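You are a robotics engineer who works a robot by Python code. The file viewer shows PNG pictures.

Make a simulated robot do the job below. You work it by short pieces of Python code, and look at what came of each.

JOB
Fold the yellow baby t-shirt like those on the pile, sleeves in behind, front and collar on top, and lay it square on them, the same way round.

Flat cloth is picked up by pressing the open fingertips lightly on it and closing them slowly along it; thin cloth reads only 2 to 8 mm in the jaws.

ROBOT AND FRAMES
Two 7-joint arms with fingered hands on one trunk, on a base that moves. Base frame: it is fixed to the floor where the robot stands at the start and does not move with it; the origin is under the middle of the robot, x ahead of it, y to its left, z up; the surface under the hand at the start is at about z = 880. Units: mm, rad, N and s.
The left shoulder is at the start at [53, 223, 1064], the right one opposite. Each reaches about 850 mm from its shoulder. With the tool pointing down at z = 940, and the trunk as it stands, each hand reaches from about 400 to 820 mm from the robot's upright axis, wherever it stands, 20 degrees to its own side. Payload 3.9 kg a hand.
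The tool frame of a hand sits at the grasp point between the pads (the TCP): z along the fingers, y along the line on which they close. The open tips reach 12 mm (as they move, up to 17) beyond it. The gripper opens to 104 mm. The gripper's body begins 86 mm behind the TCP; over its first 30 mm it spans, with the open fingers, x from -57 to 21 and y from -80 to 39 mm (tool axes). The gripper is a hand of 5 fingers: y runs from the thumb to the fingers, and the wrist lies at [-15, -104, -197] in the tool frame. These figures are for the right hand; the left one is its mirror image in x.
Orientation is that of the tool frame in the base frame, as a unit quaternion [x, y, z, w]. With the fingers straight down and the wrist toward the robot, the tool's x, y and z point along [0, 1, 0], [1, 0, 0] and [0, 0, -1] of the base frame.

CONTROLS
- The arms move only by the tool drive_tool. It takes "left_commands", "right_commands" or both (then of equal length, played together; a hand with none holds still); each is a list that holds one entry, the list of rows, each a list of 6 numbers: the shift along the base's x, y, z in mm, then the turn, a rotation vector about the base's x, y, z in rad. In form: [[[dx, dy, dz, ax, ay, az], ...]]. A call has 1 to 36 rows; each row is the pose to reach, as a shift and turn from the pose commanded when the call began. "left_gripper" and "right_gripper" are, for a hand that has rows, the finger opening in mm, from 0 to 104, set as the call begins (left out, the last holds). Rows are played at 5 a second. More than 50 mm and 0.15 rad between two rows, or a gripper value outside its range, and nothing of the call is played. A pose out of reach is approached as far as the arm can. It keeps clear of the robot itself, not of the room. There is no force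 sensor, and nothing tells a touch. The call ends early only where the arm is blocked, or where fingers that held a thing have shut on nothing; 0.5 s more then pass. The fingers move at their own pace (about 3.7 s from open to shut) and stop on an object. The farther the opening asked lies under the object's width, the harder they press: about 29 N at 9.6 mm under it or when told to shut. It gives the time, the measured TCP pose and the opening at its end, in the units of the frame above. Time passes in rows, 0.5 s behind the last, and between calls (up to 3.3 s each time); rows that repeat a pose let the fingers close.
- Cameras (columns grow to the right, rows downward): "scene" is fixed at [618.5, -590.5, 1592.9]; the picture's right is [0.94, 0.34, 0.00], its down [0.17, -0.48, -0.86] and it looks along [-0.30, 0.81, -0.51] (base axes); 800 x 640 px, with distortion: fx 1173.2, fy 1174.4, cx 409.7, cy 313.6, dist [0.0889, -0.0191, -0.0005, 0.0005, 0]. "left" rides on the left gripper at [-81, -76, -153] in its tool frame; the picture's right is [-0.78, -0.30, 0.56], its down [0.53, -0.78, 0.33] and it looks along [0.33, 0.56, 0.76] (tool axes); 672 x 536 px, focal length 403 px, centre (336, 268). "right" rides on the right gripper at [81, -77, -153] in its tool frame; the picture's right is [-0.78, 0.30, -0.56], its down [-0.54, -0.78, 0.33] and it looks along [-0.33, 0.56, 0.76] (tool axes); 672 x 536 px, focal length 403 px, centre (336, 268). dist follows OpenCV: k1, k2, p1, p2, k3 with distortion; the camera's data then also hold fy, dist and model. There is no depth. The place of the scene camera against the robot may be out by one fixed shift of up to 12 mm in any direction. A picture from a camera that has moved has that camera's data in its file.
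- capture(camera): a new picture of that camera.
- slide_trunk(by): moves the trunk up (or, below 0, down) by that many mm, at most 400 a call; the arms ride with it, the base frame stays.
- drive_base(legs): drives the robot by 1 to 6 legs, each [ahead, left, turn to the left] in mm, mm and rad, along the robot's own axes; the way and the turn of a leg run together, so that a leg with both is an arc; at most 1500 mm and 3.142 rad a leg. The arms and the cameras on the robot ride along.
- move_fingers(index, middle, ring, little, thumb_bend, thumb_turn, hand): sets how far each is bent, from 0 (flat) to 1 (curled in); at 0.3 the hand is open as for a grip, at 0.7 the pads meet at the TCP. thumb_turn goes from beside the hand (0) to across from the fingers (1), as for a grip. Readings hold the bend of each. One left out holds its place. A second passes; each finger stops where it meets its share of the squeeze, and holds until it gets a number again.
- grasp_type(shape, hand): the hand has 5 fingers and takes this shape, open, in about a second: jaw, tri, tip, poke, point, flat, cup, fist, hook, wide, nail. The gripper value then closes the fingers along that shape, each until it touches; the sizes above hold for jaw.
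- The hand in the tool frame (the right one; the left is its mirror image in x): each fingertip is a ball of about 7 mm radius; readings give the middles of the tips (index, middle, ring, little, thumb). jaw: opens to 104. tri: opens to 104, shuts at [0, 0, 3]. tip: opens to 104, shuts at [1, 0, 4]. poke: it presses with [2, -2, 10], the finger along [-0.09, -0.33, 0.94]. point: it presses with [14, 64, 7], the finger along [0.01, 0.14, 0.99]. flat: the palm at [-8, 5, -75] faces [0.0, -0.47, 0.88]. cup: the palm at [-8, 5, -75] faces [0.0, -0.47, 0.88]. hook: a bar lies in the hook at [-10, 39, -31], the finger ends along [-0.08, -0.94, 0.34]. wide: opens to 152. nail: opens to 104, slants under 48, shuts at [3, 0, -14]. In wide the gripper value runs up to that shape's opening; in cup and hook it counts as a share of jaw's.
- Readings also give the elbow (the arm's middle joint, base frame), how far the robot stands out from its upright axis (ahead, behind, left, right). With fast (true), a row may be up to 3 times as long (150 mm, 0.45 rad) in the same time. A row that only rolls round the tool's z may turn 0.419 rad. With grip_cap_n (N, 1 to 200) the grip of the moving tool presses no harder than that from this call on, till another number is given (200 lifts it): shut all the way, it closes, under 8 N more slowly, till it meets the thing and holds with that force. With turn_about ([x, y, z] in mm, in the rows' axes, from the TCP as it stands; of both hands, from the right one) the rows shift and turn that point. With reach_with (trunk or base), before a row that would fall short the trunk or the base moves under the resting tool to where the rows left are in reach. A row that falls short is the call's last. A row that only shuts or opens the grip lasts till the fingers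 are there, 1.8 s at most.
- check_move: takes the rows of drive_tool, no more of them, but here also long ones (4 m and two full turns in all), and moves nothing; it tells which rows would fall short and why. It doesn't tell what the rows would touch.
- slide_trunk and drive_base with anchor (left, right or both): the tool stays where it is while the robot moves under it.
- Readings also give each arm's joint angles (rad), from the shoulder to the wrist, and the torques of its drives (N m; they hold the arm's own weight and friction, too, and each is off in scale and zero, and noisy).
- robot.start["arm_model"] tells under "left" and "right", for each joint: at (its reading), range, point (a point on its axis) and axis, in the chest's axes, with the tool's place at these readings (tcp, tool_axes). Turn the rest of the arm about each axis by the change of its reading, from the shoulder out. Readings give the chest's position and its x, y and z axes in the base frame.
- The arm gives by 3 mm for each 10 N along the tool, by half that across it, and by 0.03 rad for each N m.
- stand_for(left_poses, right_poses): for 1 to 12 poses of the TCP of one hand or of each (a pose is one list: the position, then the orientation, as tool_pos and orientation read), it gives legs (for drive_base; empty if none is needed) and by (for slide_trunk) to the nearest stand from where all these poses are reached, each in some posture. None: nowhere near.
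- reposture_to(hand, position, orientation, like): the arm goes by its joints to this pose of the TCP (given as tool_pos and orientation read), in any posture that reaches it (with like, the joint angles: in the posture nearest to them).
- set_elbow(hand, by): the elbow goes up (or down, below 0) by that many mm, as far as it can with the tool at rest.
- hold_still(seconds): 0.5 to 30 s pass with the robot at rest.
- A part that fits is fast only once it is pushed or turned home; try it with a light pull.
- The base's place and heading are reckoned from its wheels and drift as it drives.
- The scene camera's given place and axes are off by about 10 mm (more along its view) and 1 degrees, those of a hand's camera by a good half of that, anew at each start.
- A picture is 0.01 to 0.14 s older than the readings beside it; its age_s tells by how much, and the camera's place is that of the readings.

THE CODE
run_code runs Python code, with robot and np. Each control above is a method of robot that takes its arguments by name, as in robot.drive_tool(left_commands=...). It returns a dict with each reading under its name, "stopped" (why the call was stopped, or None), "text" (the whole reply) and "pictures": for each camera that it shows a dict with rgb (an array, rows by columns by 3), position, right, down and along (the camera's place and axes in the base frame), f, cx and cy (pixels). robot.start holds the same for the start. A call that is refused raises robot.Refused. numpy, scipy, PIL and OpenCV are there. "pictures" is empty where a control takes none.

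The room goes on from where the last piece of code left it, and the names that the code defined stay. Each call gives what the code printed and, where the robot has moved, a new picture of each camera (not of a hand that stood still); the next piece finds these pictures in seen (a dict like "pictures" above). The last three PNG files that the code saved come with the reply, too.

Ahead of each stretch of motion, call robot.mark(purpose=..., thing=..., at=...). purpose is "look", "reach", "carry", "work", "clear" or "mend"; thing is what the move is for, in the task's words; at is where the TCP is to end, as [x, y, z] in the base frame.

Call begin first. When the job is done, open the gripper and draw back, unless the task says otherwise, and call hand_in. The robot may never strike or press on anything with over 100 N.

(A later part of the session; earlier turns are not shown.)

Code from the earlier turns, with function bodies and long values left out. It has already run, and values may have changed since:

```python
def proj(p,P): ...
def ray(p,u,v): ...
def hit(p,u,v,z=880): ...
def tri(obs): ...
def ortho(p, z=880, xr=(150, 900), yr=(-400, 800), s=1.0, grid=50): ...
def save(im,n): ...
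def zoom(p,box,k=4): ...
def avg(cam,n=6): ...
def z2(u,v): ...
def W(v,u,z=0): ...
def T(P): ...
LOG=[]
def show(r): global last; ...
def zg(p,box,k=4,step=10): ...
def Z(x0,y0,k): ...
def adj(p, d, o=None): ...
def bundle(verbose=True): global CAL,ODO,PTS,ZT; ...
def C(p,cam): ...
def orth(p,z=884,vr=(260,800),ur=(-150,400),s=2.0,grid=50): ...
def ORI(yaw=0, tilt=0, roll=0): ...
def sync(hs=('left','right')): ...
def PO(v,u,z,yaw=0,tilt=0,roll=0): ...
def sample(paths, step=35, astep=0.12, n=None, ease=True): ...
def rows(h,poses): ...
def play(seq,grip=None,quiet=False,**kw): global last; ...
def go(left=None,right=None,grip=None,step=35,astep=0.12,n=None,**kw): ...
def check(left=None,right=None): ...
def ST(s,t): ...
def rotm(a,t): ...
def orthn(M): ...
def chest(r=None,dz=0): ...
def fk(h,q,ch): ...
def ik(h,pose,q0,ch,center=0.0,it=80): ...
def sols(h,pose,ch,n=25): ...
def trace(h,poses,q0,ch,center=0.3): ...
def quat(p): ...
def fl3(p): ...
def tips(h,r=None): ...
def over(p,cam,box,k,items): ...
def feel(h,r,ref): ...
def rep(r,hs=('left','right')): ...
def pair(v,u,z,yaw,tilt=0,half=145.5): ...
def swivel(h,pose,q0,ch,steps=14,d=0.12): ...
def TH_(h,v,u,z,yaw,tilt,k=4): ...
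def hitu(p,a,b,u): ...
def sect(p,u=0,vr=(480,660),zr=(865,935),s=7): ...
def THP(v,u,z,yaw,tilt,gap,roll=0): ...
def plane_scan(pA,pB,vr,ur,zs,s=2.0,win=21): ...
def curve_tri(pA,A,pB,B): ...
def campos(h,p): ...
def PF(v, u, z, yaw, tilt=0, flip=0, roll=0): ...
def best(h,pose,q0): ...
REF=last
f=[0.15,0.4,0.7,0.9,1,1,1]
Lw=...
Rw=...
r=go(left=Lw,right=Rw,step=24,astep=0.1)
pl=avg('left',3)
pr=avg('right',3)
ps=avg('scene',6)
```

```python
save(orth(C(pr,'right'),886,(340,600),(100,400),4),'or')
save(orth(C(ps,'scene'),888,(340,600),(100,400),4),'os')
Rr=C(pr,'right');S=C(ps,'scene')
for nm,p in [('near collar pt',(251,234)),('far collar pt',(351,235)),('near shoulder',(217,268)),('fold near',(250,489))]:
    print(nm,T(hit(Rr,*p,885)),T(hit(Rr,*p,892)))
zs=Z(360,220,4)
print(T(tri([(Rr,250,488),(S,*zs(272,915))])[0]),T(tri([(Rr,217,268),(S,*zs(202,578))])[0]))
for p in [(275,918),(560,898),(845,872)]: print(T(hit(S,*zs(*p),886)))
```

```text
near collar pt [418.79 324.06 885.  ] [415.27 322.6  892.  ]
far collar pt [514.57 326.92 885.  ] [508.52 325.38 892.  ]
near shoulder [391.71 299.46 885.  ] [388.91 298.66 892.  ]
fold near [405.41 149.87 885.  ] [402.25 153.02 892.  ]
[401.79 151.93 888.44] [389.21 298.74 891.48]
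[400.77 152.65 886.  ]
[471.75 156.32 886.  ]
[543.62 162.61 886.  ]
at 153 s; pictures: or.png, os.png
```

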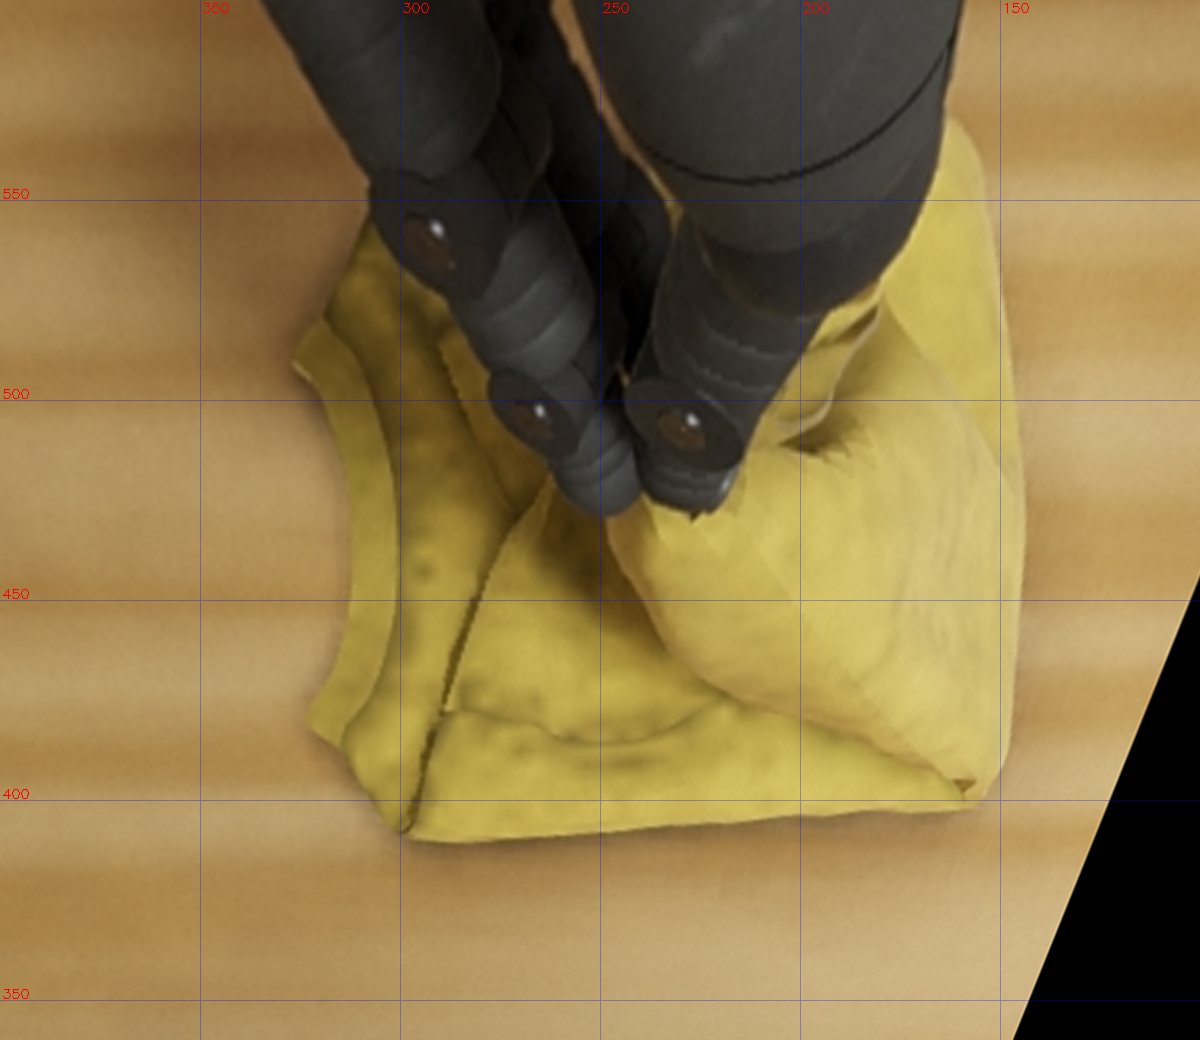

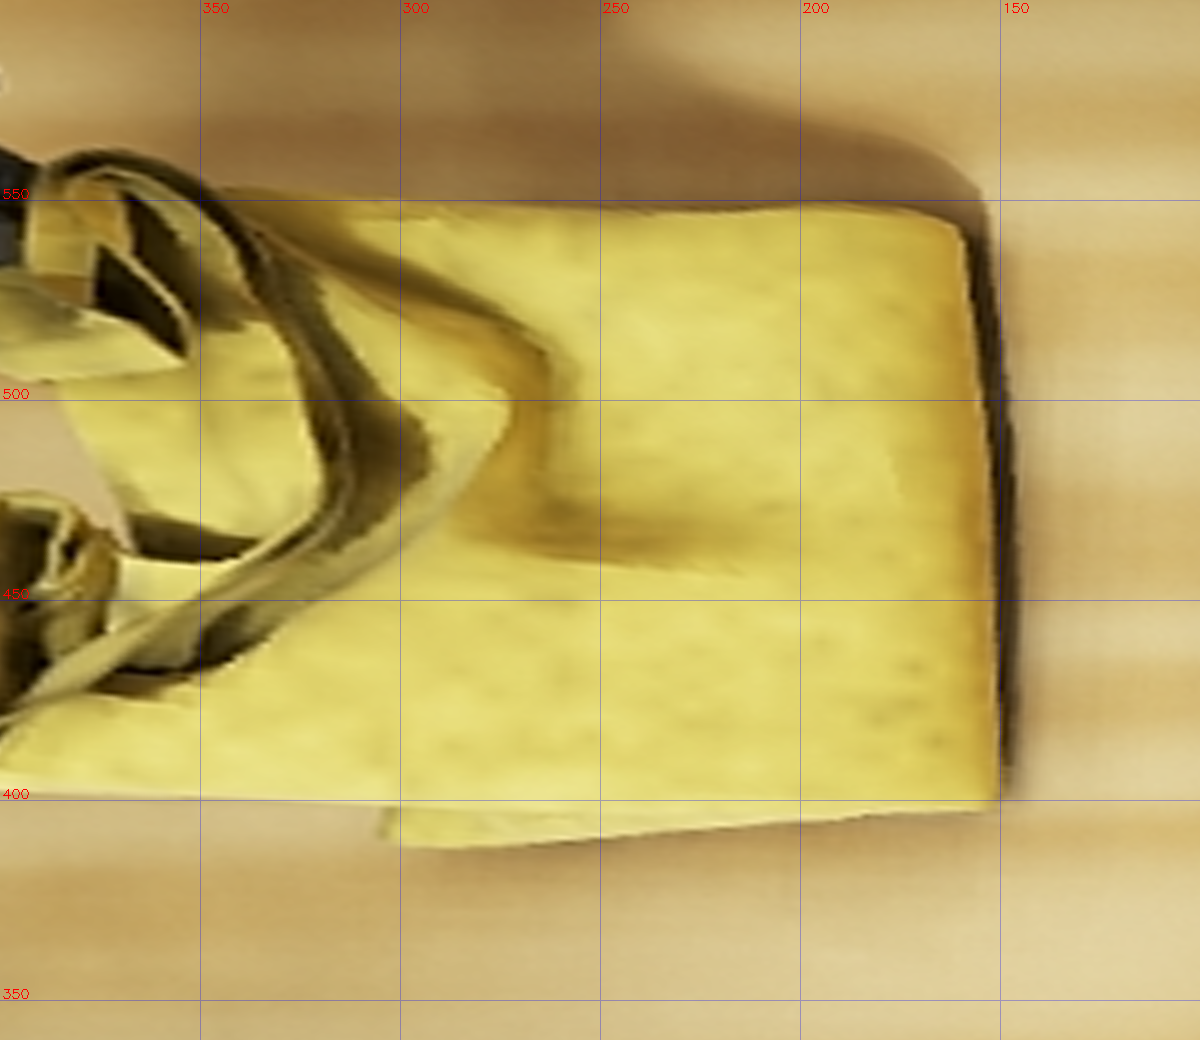

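```python
Lw=[PF(524,266,962,-87,1,35),PF(526,279,930,-87,1,42)]
Rw=[PF(402,274,966,55,3,20),PF(399,289,932,56,3,26)]
check(left=Lw,right=Rw)
r=go(left=Lw,right=Rw,step=18,astep=0.07)
for h in('left','right'): print(h,r[h+'_fingertips'])
pl=avg('left',3); pr=avg('right',3); ps=avg('scene',6)
save(zoom(ps,(360,260,660,480),4),'zs')
save(orth(C(pr,'right'),895,(340,600),(100,400),4),'or')
```

```text
every row is in reach
left fingertips at the last pose, as now bent (base frame): [[381.0, 441.0, 932.0], [394.0, 449.0, 930.0], [410.0, 464.0, 930.0], [421.0, 477.0, 938.0], [382.0, 453.0, 926.0]]
right fingertips at the last pose, as now bent (base frame): [[258.0, 419.0, 925.0], [273.0, 413.0, 931.0], [290.0, 410.0, 939.0], [302.0, 414.0, 954.0], [262.0, 409.0, 932.0]]
t 155.2 stopped None
left vuz [524.36 278.56 930.2 ] gap 0.0 q [0.909, 0.199, 0.059, 0.361] elbow [ 234.51  540.6  1028.  ] j [1.031, 0.597, -0.93, 0.96, 2.429, -1.304, -1.541]
right vuz [397.9  288.85 932.3 ] gap 0.0 q [0.103, 0.973, -0.174, 0.108] elbow [ 310.7   -17.09 1207.  ] j [1.735, -0.124, -1.782, 1.438, -1.803, 1.22, -2.571]
left err [-1.64 -0.44  0.2 ] 0.002 rows 6
right err [-1.1  -0.15  0.3 ] 0.003 rows 6
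left [[-8.5, 7.7, 6.1], [6.8, 4.8, 3.9], [28.4, -1.2, 0.3], [43.2, 1.3, -11.9], [-2.1, -4.1, 3.4]]
right [[7.1, 4.6, 3.9], [-9.9, 1.2, 3.8], [-27.5, -1.3, 1.2], [-42.7, 1.5, -11.9], [0.1, -5.8, 4.0]]
at 155 s; pictures: scene, right, left, zs.png, or.png
```

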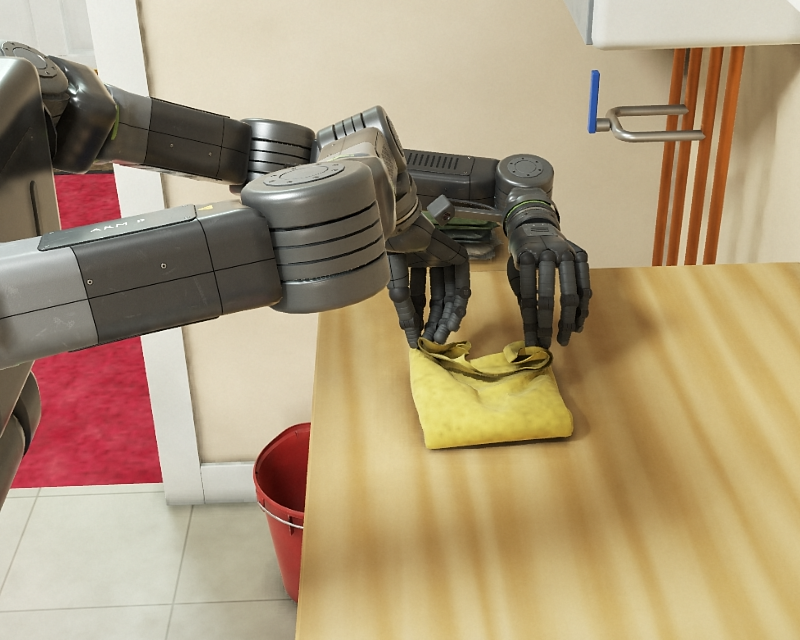

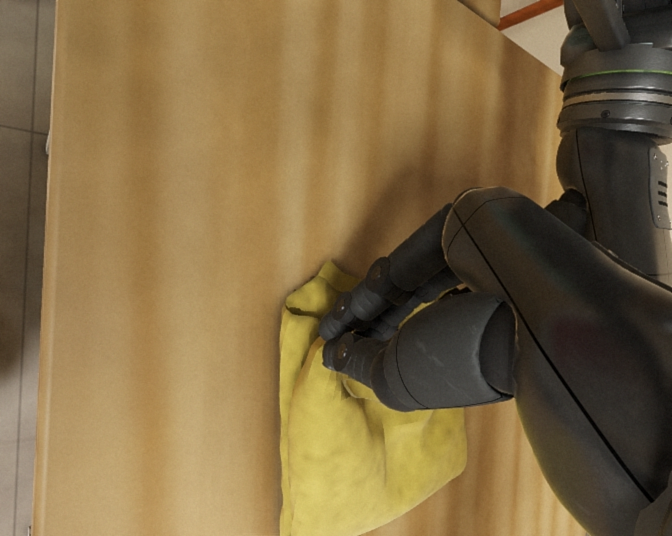

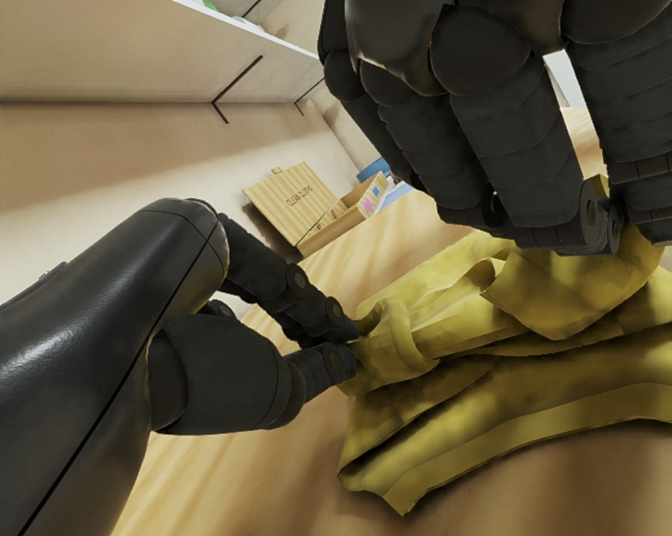

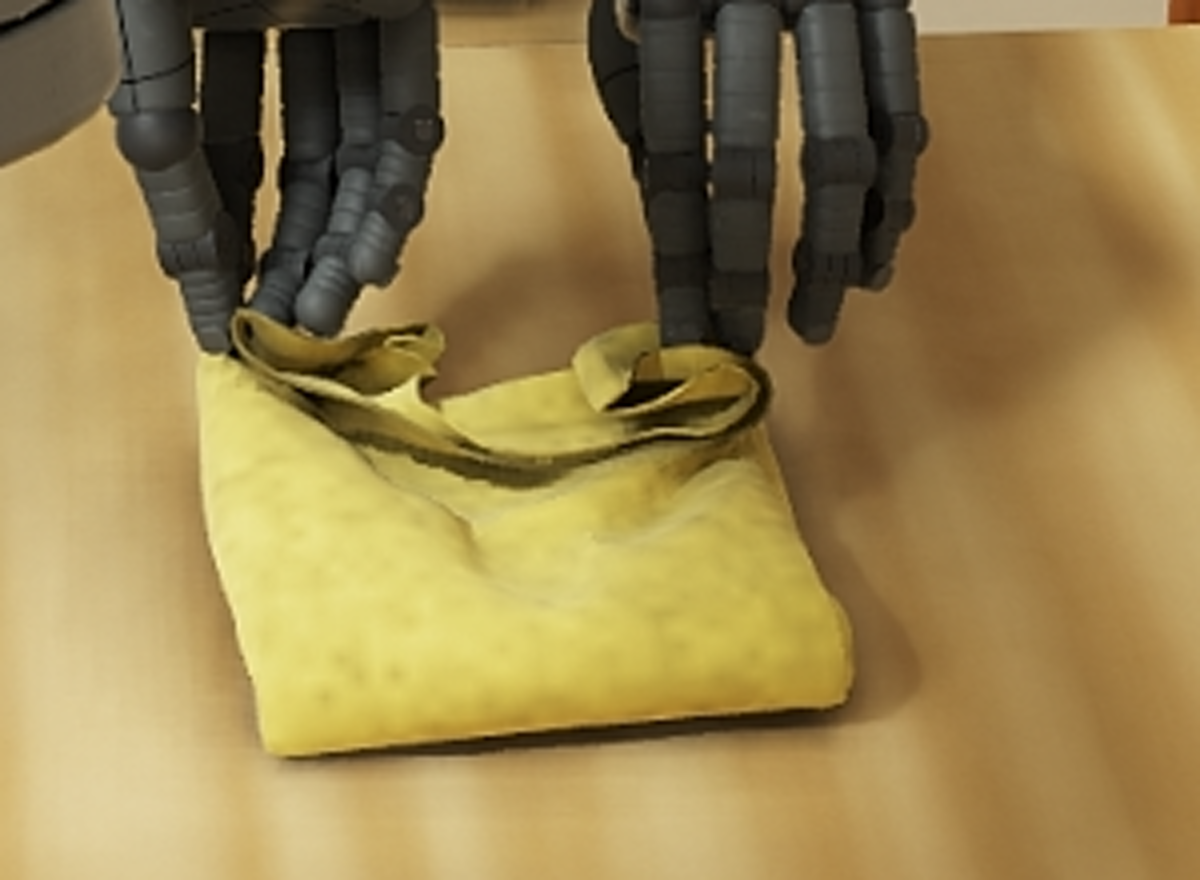

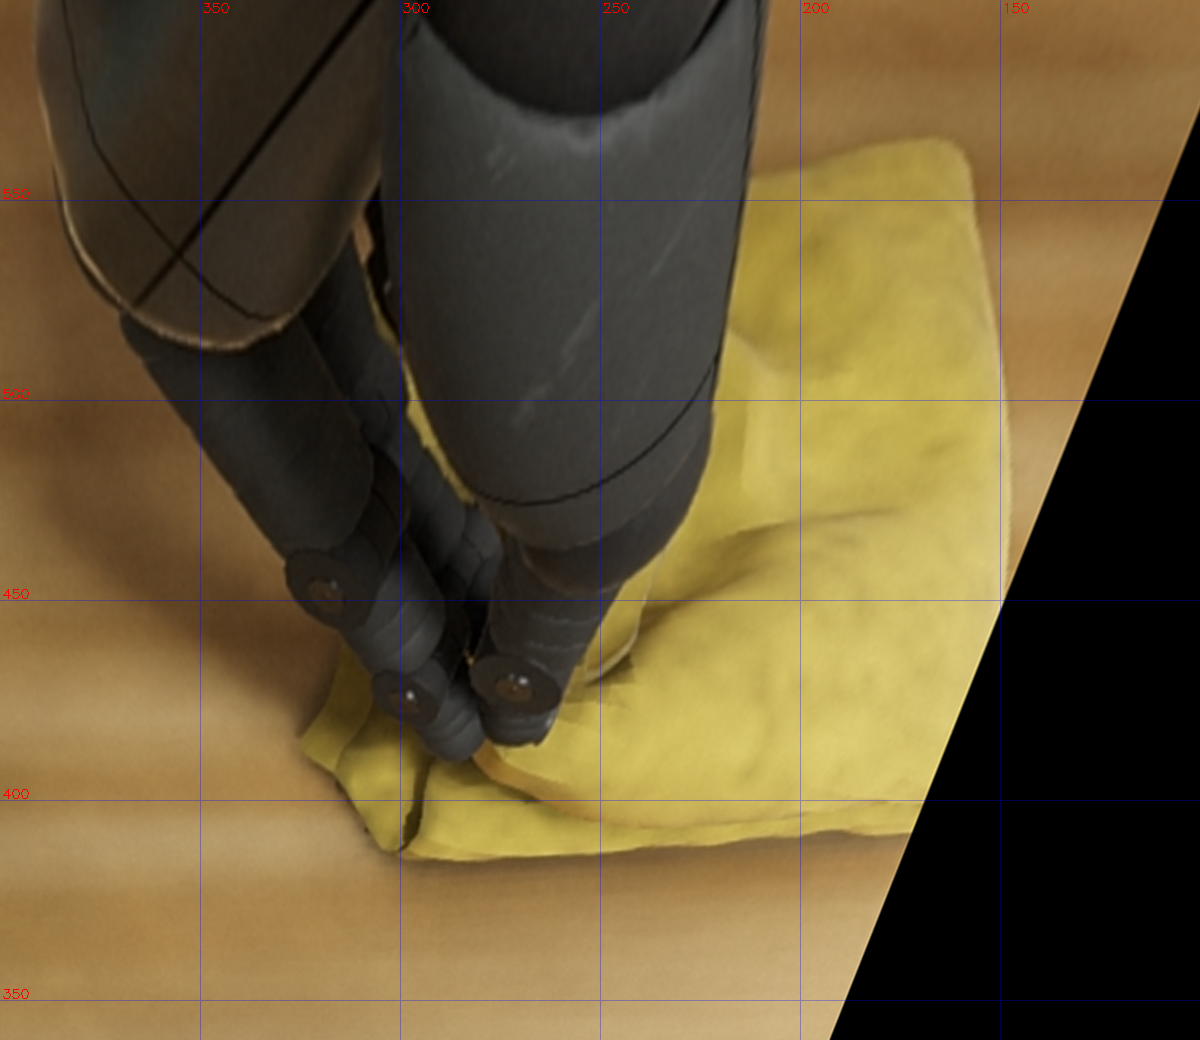

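```python
robot.mark(purpose='clear',thing="the yellow t-shirt's hem",at=fl3(W(520,290,985)))
Ls=[PF(526,279+du,930+dz,-87,1,f) for du,dz,f in [(0,0,42),(1,0,42),(3,1,42),(7,4,42),(12,12,40),(14,26,36),(10,42,31),(2,55,26)]]
Rs=[PF(399,289+du,932+dz,56,3,f) for du,dz,f in [(0,0,26),(1,0,26),(2,1,26),(4,5,26),(6,14,24),(4,30,20),(-6,48,15),(-24,62,10)]]
r=play({'left':Ls,'right':Rs},grip={'left':44,'right':36})
pl=avg('left',3); pr=avg('right',3); ps=avg('scene',6)
save(zoom(ps,(360,290,660,480),4),'zs')
save(orth(C(pr,'right'),900,(340,600),(100,400),4),'or')
```

```text
t 158.1 stopped None
left vuz [524.76 280.66 985.3 ] gap 44.8 q [0.95, 0.207, 0.038, 0.231] elbow [ 246.36  559.57 1082.  ] j [1.227, 0.668, -1.044, 1.148, 2.224, -1.255, -1.239]
right vuz [398.03 264.58 994.8 ] gap 36.2 q [0.107, 0.992, -0.049, 0.043] elbow [ 314.76 -106.96 1193.  ] j [1.672, 0.154, -1.557, 1.703, -1.899, 1.168, -2.531]
left err [-1.24 -0.34  0.3 ] 0.003 rows 8
right err [-0.97 -0.42  0.8 ] 0.005 rows 8
at 158 s; pictures: scene, right, left, zs.png, or.png
```

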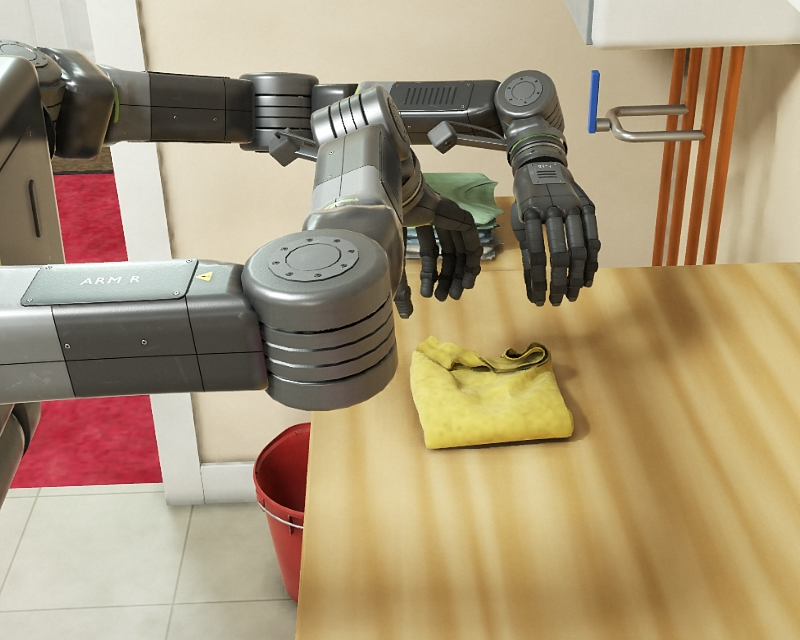

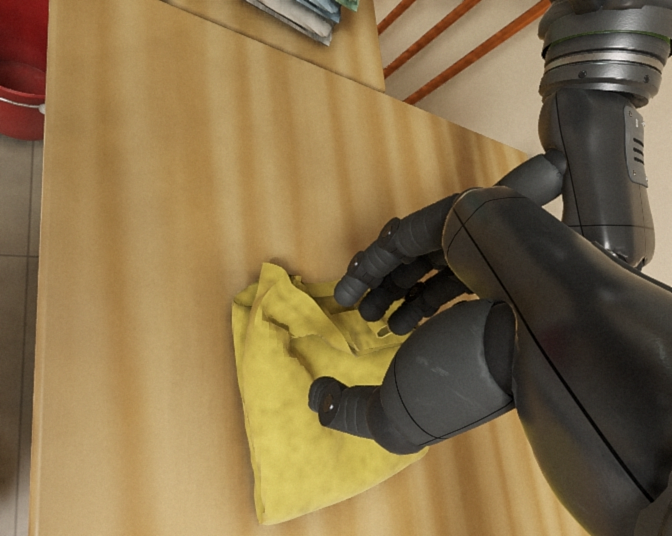

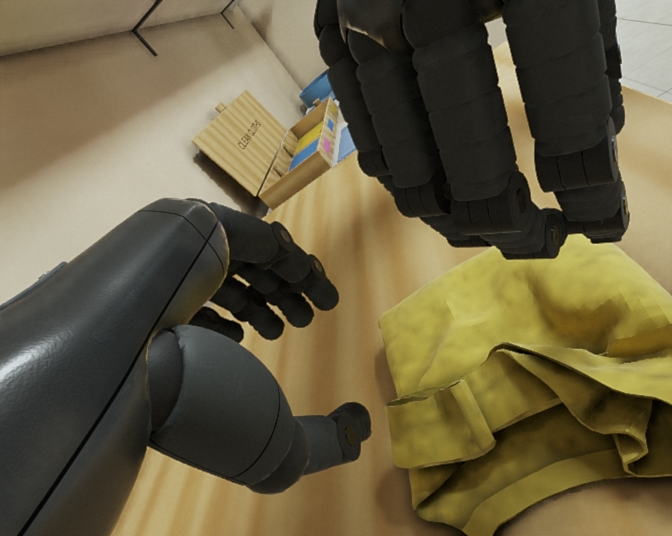

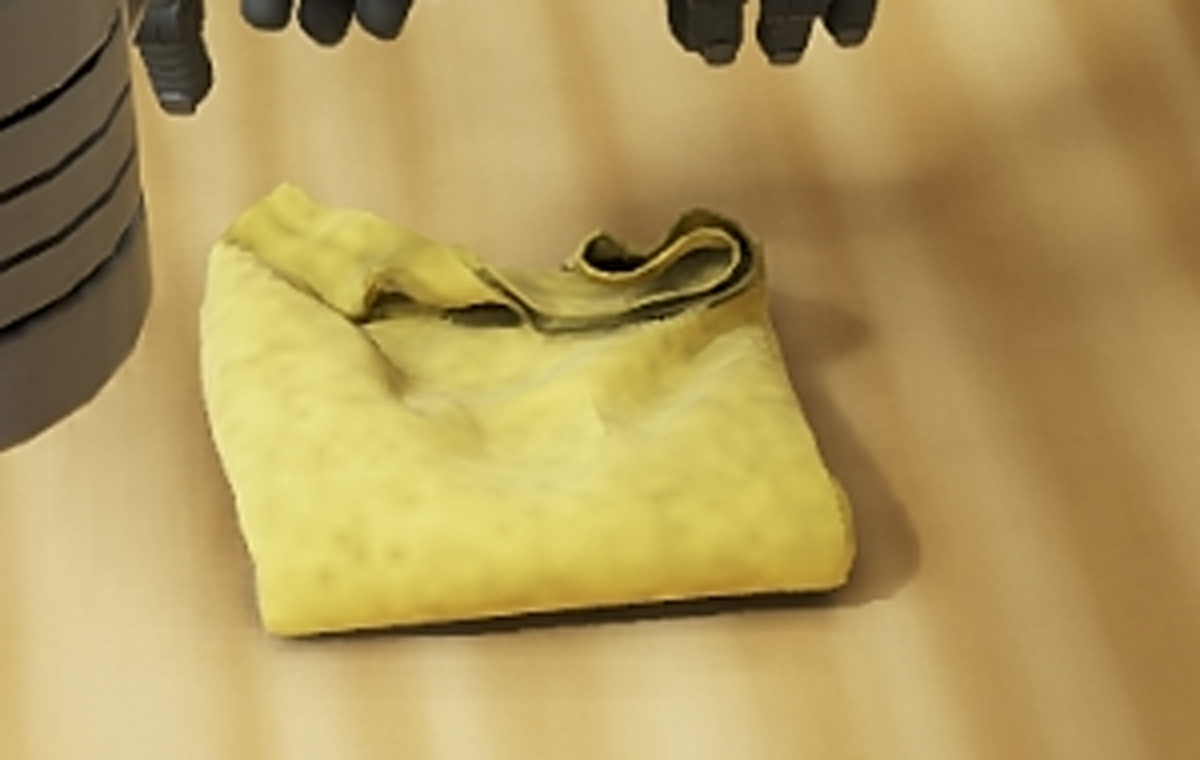

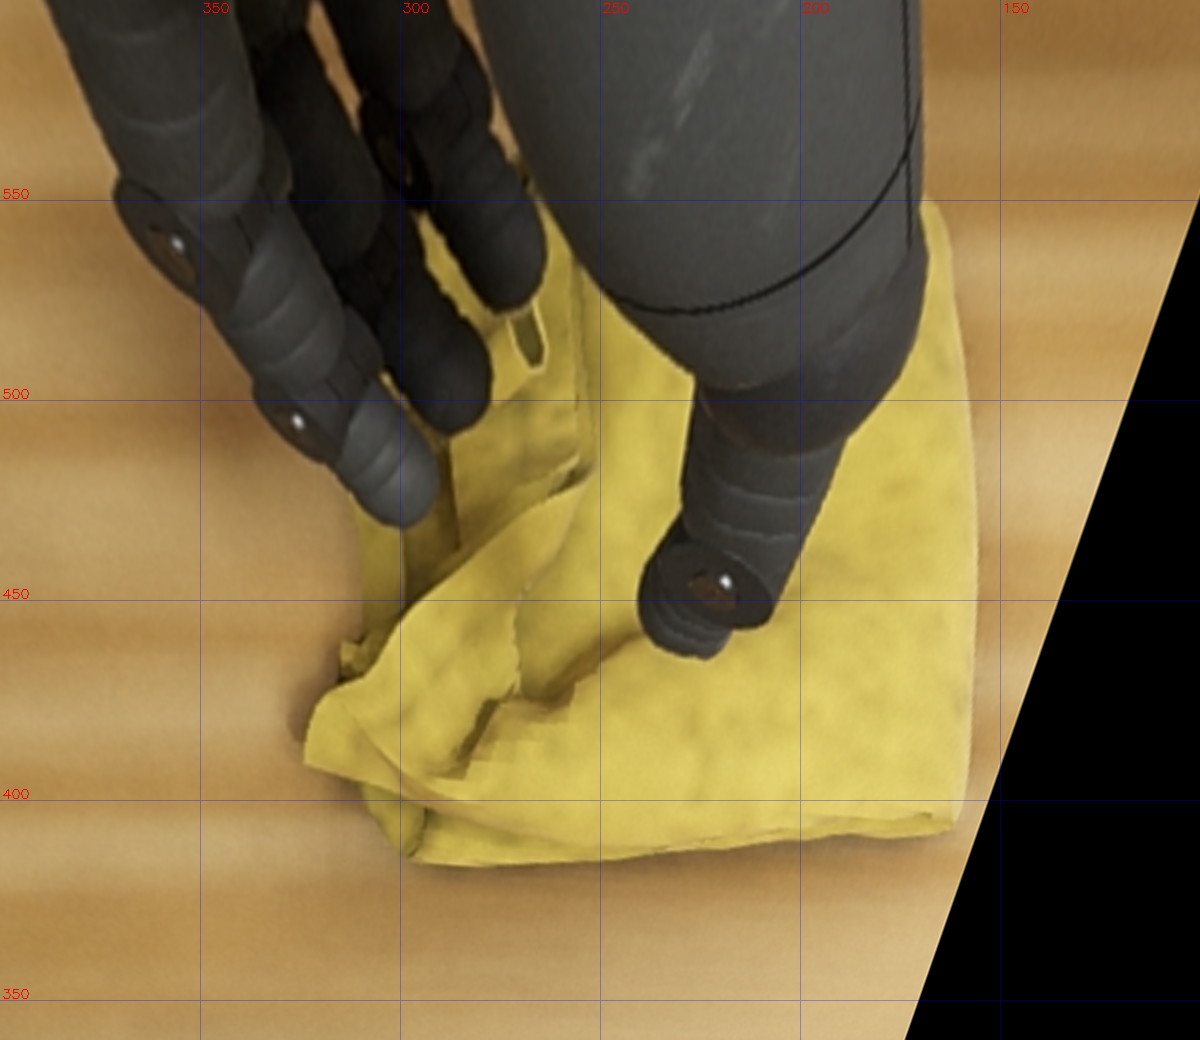

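```python
robot.mark(purpose='reach',thing="the folded yellow t-shirt, at its fold",at=fl3(W(471,168,940)))
Lw=[PO(518,238,987,-87,16),PO(490,190,972,-86,2),PO(471,168,940,-86,-5)]
Rw=[PO(388,135,1010,50,3),PO(378,10,1005,44,3),PO(372,-70,1000,38,3)]
check(left=Lw,right=Rw)
r=go(left=Lw,right=Rw,grip={'left':58},step=42,astep=0.12)
print([T(x) for x in tips('left')])
pl=avg('left',3); pr=avg('right',3); ps=avg('scene',6)
save(zoom(ps,(360,290,660,480),4),'zs')
save(orth(C(pl,'left'),895,(340,600),(60,360),4),'ol')
```

```text
every row is in reach
left fingertips at the last pose, as now bent (base frame): [[382.0, 301.0, 934.0], [397.0, 309.0, 934.0], [412.0, 314.0, 938.0], [427.0, 319.0, 950.0], [362.0, 357.0, 940.0]]
right fingertips at the last pose, as now bent (base frame): [[378.0, 97.0, 998.0], [393.0, 89.0, 998.0], [408.0, 80.0, 1002.0], [420.0, 74.0, 1014.0], [357.0, 50.0, 996.0]]
t 161.4 stopped None
left vuz [469.87 167.33 940.3 ] gap 56.7 q [0.974, 0.221, -0.009, -0.04] elbow [ 293.82  497.63 1132.  ] j [1.471, 0.461, -1.445, 1.447, 1.735, -1.133, -0.579]
right vuz [ 370.94  -69.91 1000.2 ] gap 36.2 q [0.263, 0.964, 0.027, 0.005] elbow [  95.57 -384.59 1170.  ] j [1.576, 1.293, -1.464, 2.246, -1.754, 0.965, -2.793]
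left err [-1.13 -0.67  0.3 ] 0.006 rows 10
right err [-1.06  0.09  0.2 ] 0.006 rows 10
[array([466.5 , 131.15, 933.54]), array([483.14, 132.54, 932.76]), array([498.8 , 132.25, 936.96]), array([514.99, 131.38, 948.55]), array([467.05, 204.56, 940.16])]
at 161 s; pictures: scene, right, left, zs.png, ol.png
```

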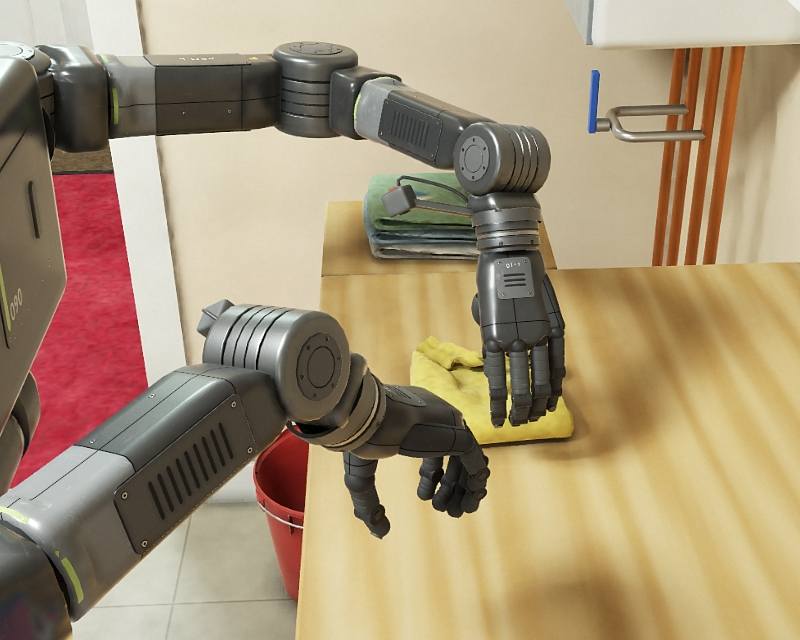

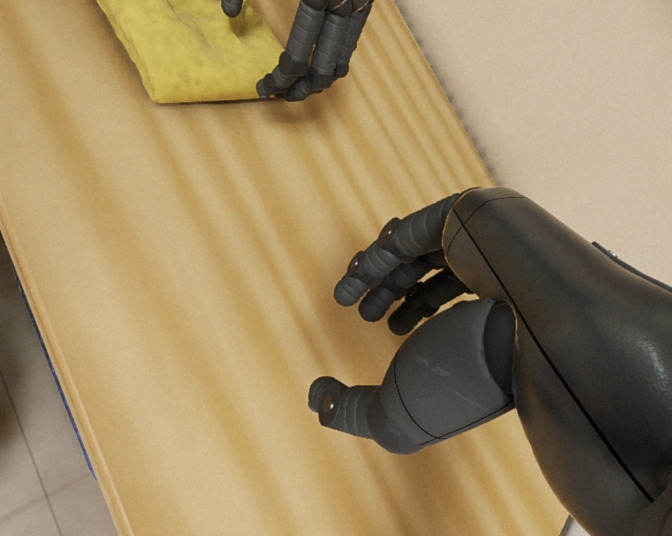

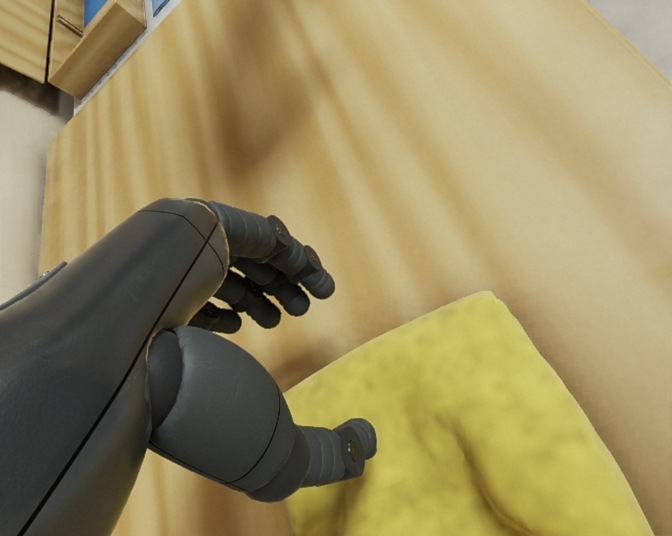

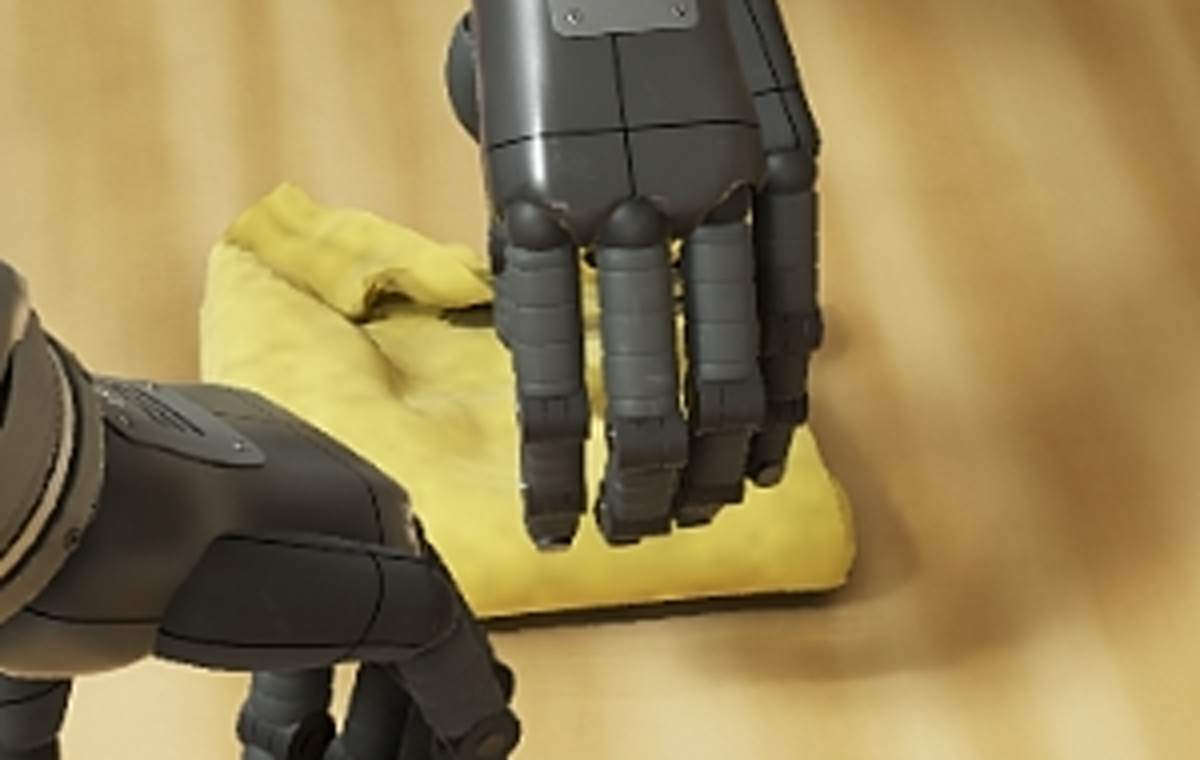

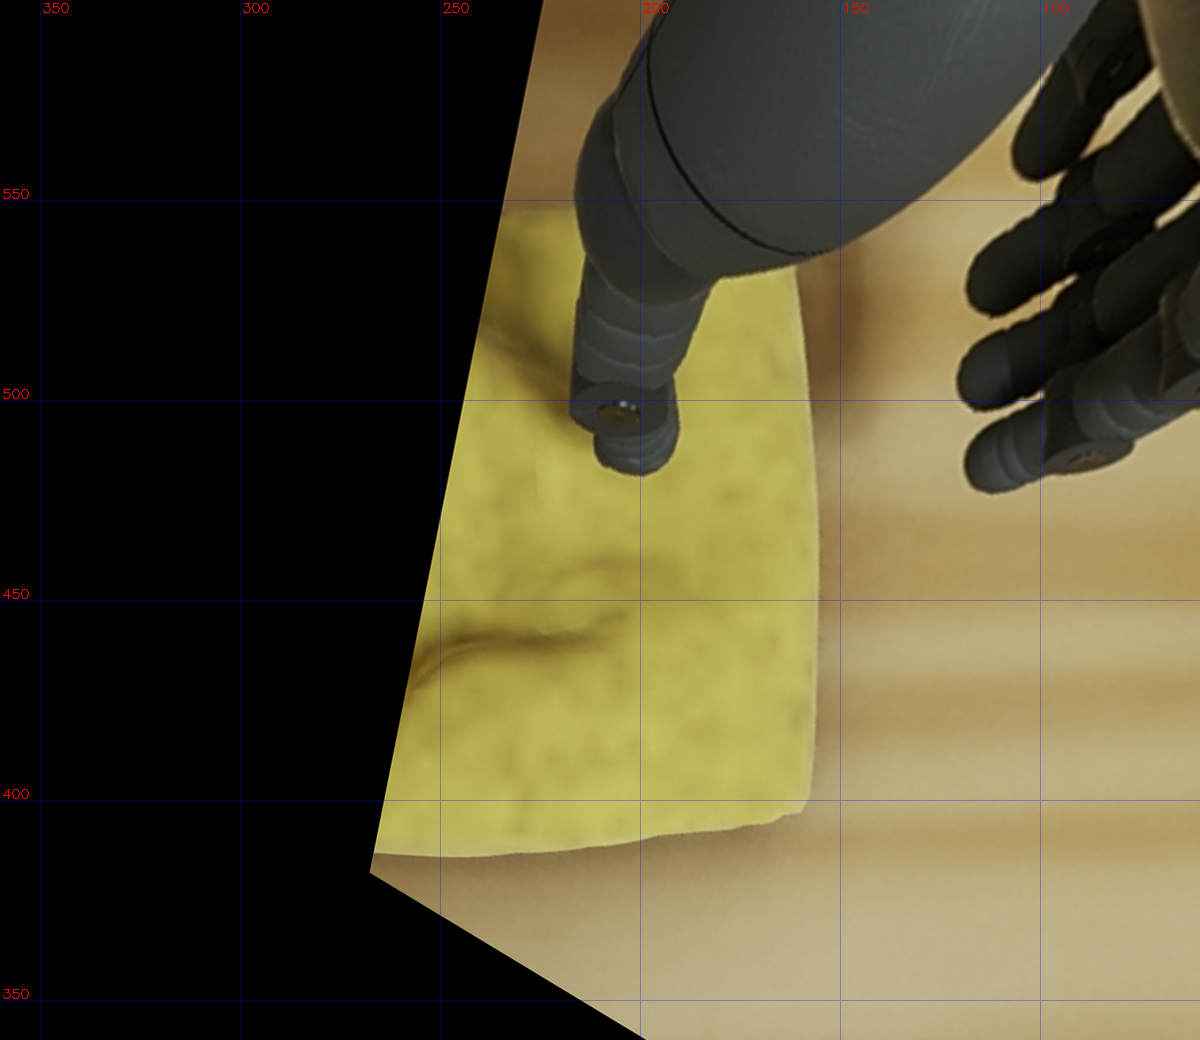

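```python
r=play({'left':[PO(473,166,z,-86,-4.5) for z in (935,926,915,905,898,895)]},grip={'left':29})
print([T(x) for x in tips('left')])
REF0=REF
pl=avg('left',3); pr=avg('right',3); ps=avg('scene',6)
save(zoom(ps,(400,320,620,480),5),'zs')
print(r['left_joint torques'],LOG[-2]['left_joint torques'])
REF=LOG[-2]; rep(r,('left',))
```

```text
t 163.2 stopped None
left vuz [471.75 165.29 896.7 ] gap 29.2 q [0.974, 0.221, -0.009, -0.037] elbow [ 291.04  493.35 1108.  ] j [1.391, 0.447, -1.459, 1.412, 1.695, -1.075, -0.625]
right vuz [ 370.83  -70.19 1000.7 ] gap 36.2 q [0.263, 0.964, 0.027, 0.005] elbow [  95.57 -384.59 1170.  ] j [1.576, 1.293, -1.464, 2.246, -1.752, 0.965, -2.793]
left err [-1.25 -0.71  1.7 ] 0.003 rows 6
[array([467.  , 143.48, 891.06]), array([484.16, 146.11, 891.55]), array([500.6 , 144.71, 894.25]), array([515.82, 143.58, 906.6 ]), array([469.91, 186.49, 895.12])]
[17.16, 0.24, 5.69, 1.38, 0.1, 0.29, -0.08] [17.99, 0.52, 6.85, 1.78, 0.23, 0.71, -0.1]
left z 896.7 cmd 895.0 F [ 0.72 -0.97  2.12] dt [-0.83 -0.28 -1.16 -0.4  -0.13 -0.42  0.02] gap 29.2 tips [[-6.2, 21.8, 4.0], [11.1, 20.3, 3.6], [-0.4, -21.1, 3.2]]
at 163 s; pictures: scene, left, zs.png
```

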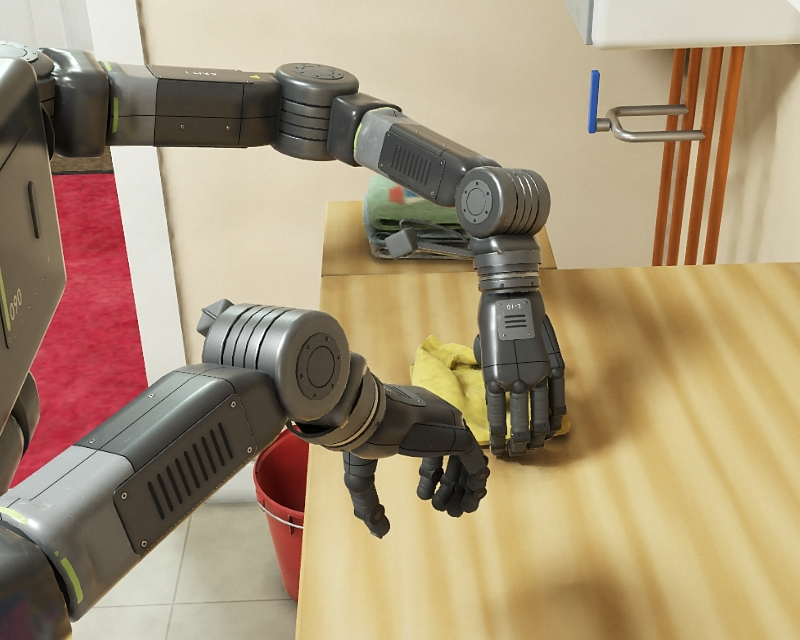

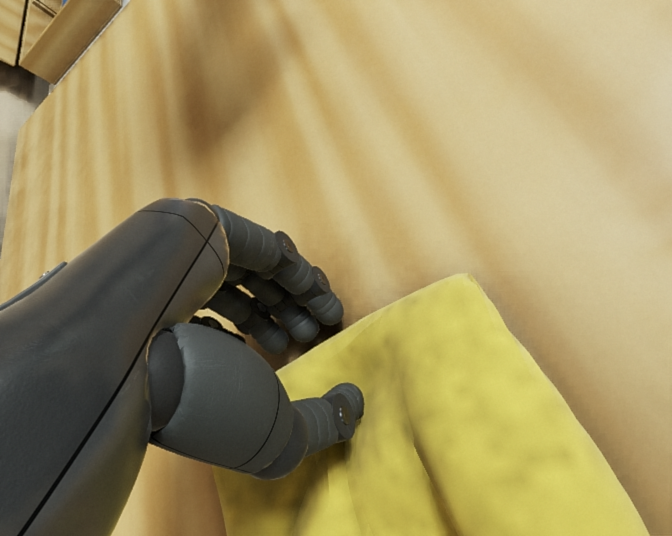

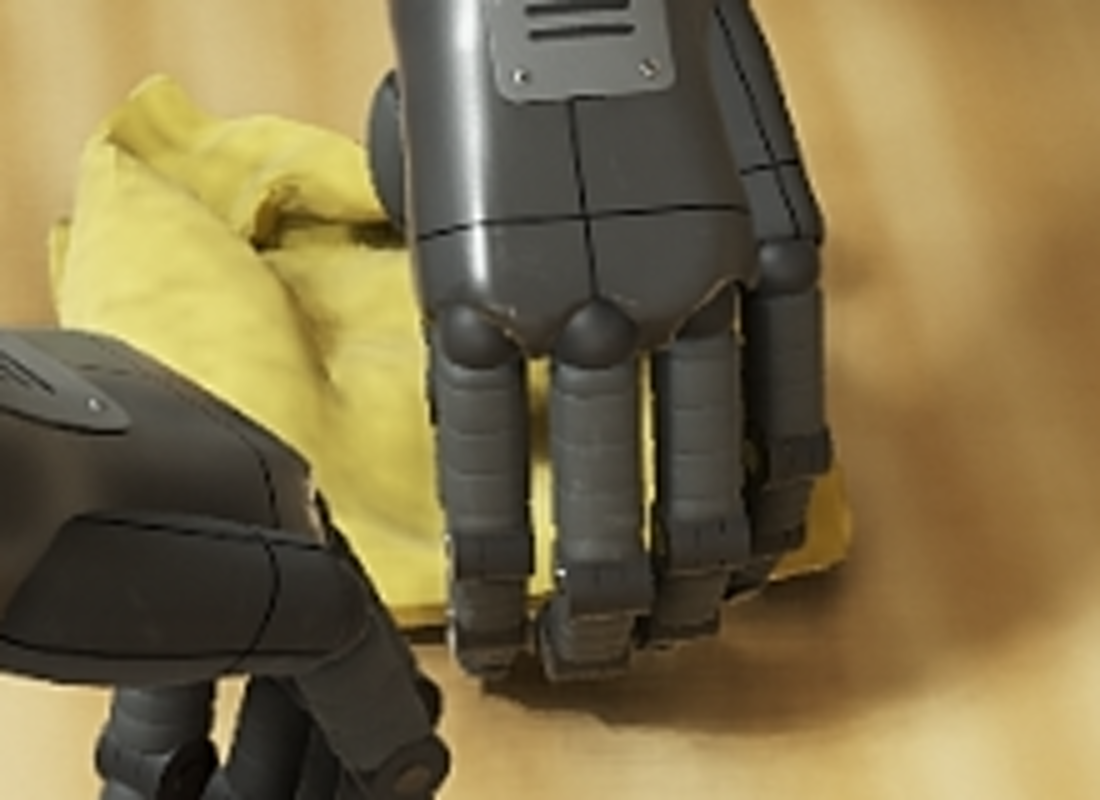

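```python
seq=[(166.5,894.3,-7),(169,894.2,-8.5),(172,894.3,-10),(175,894.5,-11.5),(177.5,894.7,-13),(178.5,894.8,-13),(178.5,894.8,-13)]
r=play({'left':[PO(473-(u-166)*0.07,u,z,-86,t) for u,z,t in seq]},grip={'left':0})
print([T(x) for x in tips('left')]); rep(r,('left',)); print(r['left_fingertips'])
pl=avg('left',3); pr=avg('right',3); ps=avg('scene',6)
save(zoom(ps,(400,320,620,480),5),'zs'); save(zoom(pl,(230,230,530,480),4),'zl'); save(zoom(pr,(90,0,380,150),4),'zr')
```

```text
t 164.9 stopped None
left vuz [470.85 177.91 896.4 ] gap 0.0 q [0.969, 0.222, -0.024, -0.11] elbow [ 298.86  480.55 1123.  ] j [1.449, 0.405, -1.513, 1.391, 1.641, -1.171, -0.555]
right vuz [ 370.85  -69.87 1000.8 ] gap 36.2 q [0.262, 0.965, 0.027, 0.005] elbow [  95.57 -384.59 1170.  ] j [1.576, 1.293, -1.464, 2.246, -1.752, 0.965, -2.793]
left err [-1.27 -0.59  1.6 ] 0.003 rows 7
[array([466.37, 174.8 , 891.54]), array([482.12, 176.21, 889.9 ]), array([497.73, 179.2 , 895.19]), array([512.96, 177.48, 908.33]), array([470.39, 188.6 , 894.96])]
left z 896.4 cmd 894.8 F [ 0.09 -1.57  1.36] dt [-0.26  0.27 -0.97 -0.6  -0.23 -0.36  0.02] gap 0.0 tips [[-4.7, 3.8, 4.1], [11.1, 3.9, 5.8], [0.3, -10.1, 3.8]]
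[[-4.7, 3.8, 4.1], [11.1, 3.9, 5.8], [26.9, 0.9, 1.1], [42.0, 0.7, -12.3], [0.3, -10.1, 3.8]]
at 165 s; pictures: scene, left, zs.png, zl.png, zr.png
```

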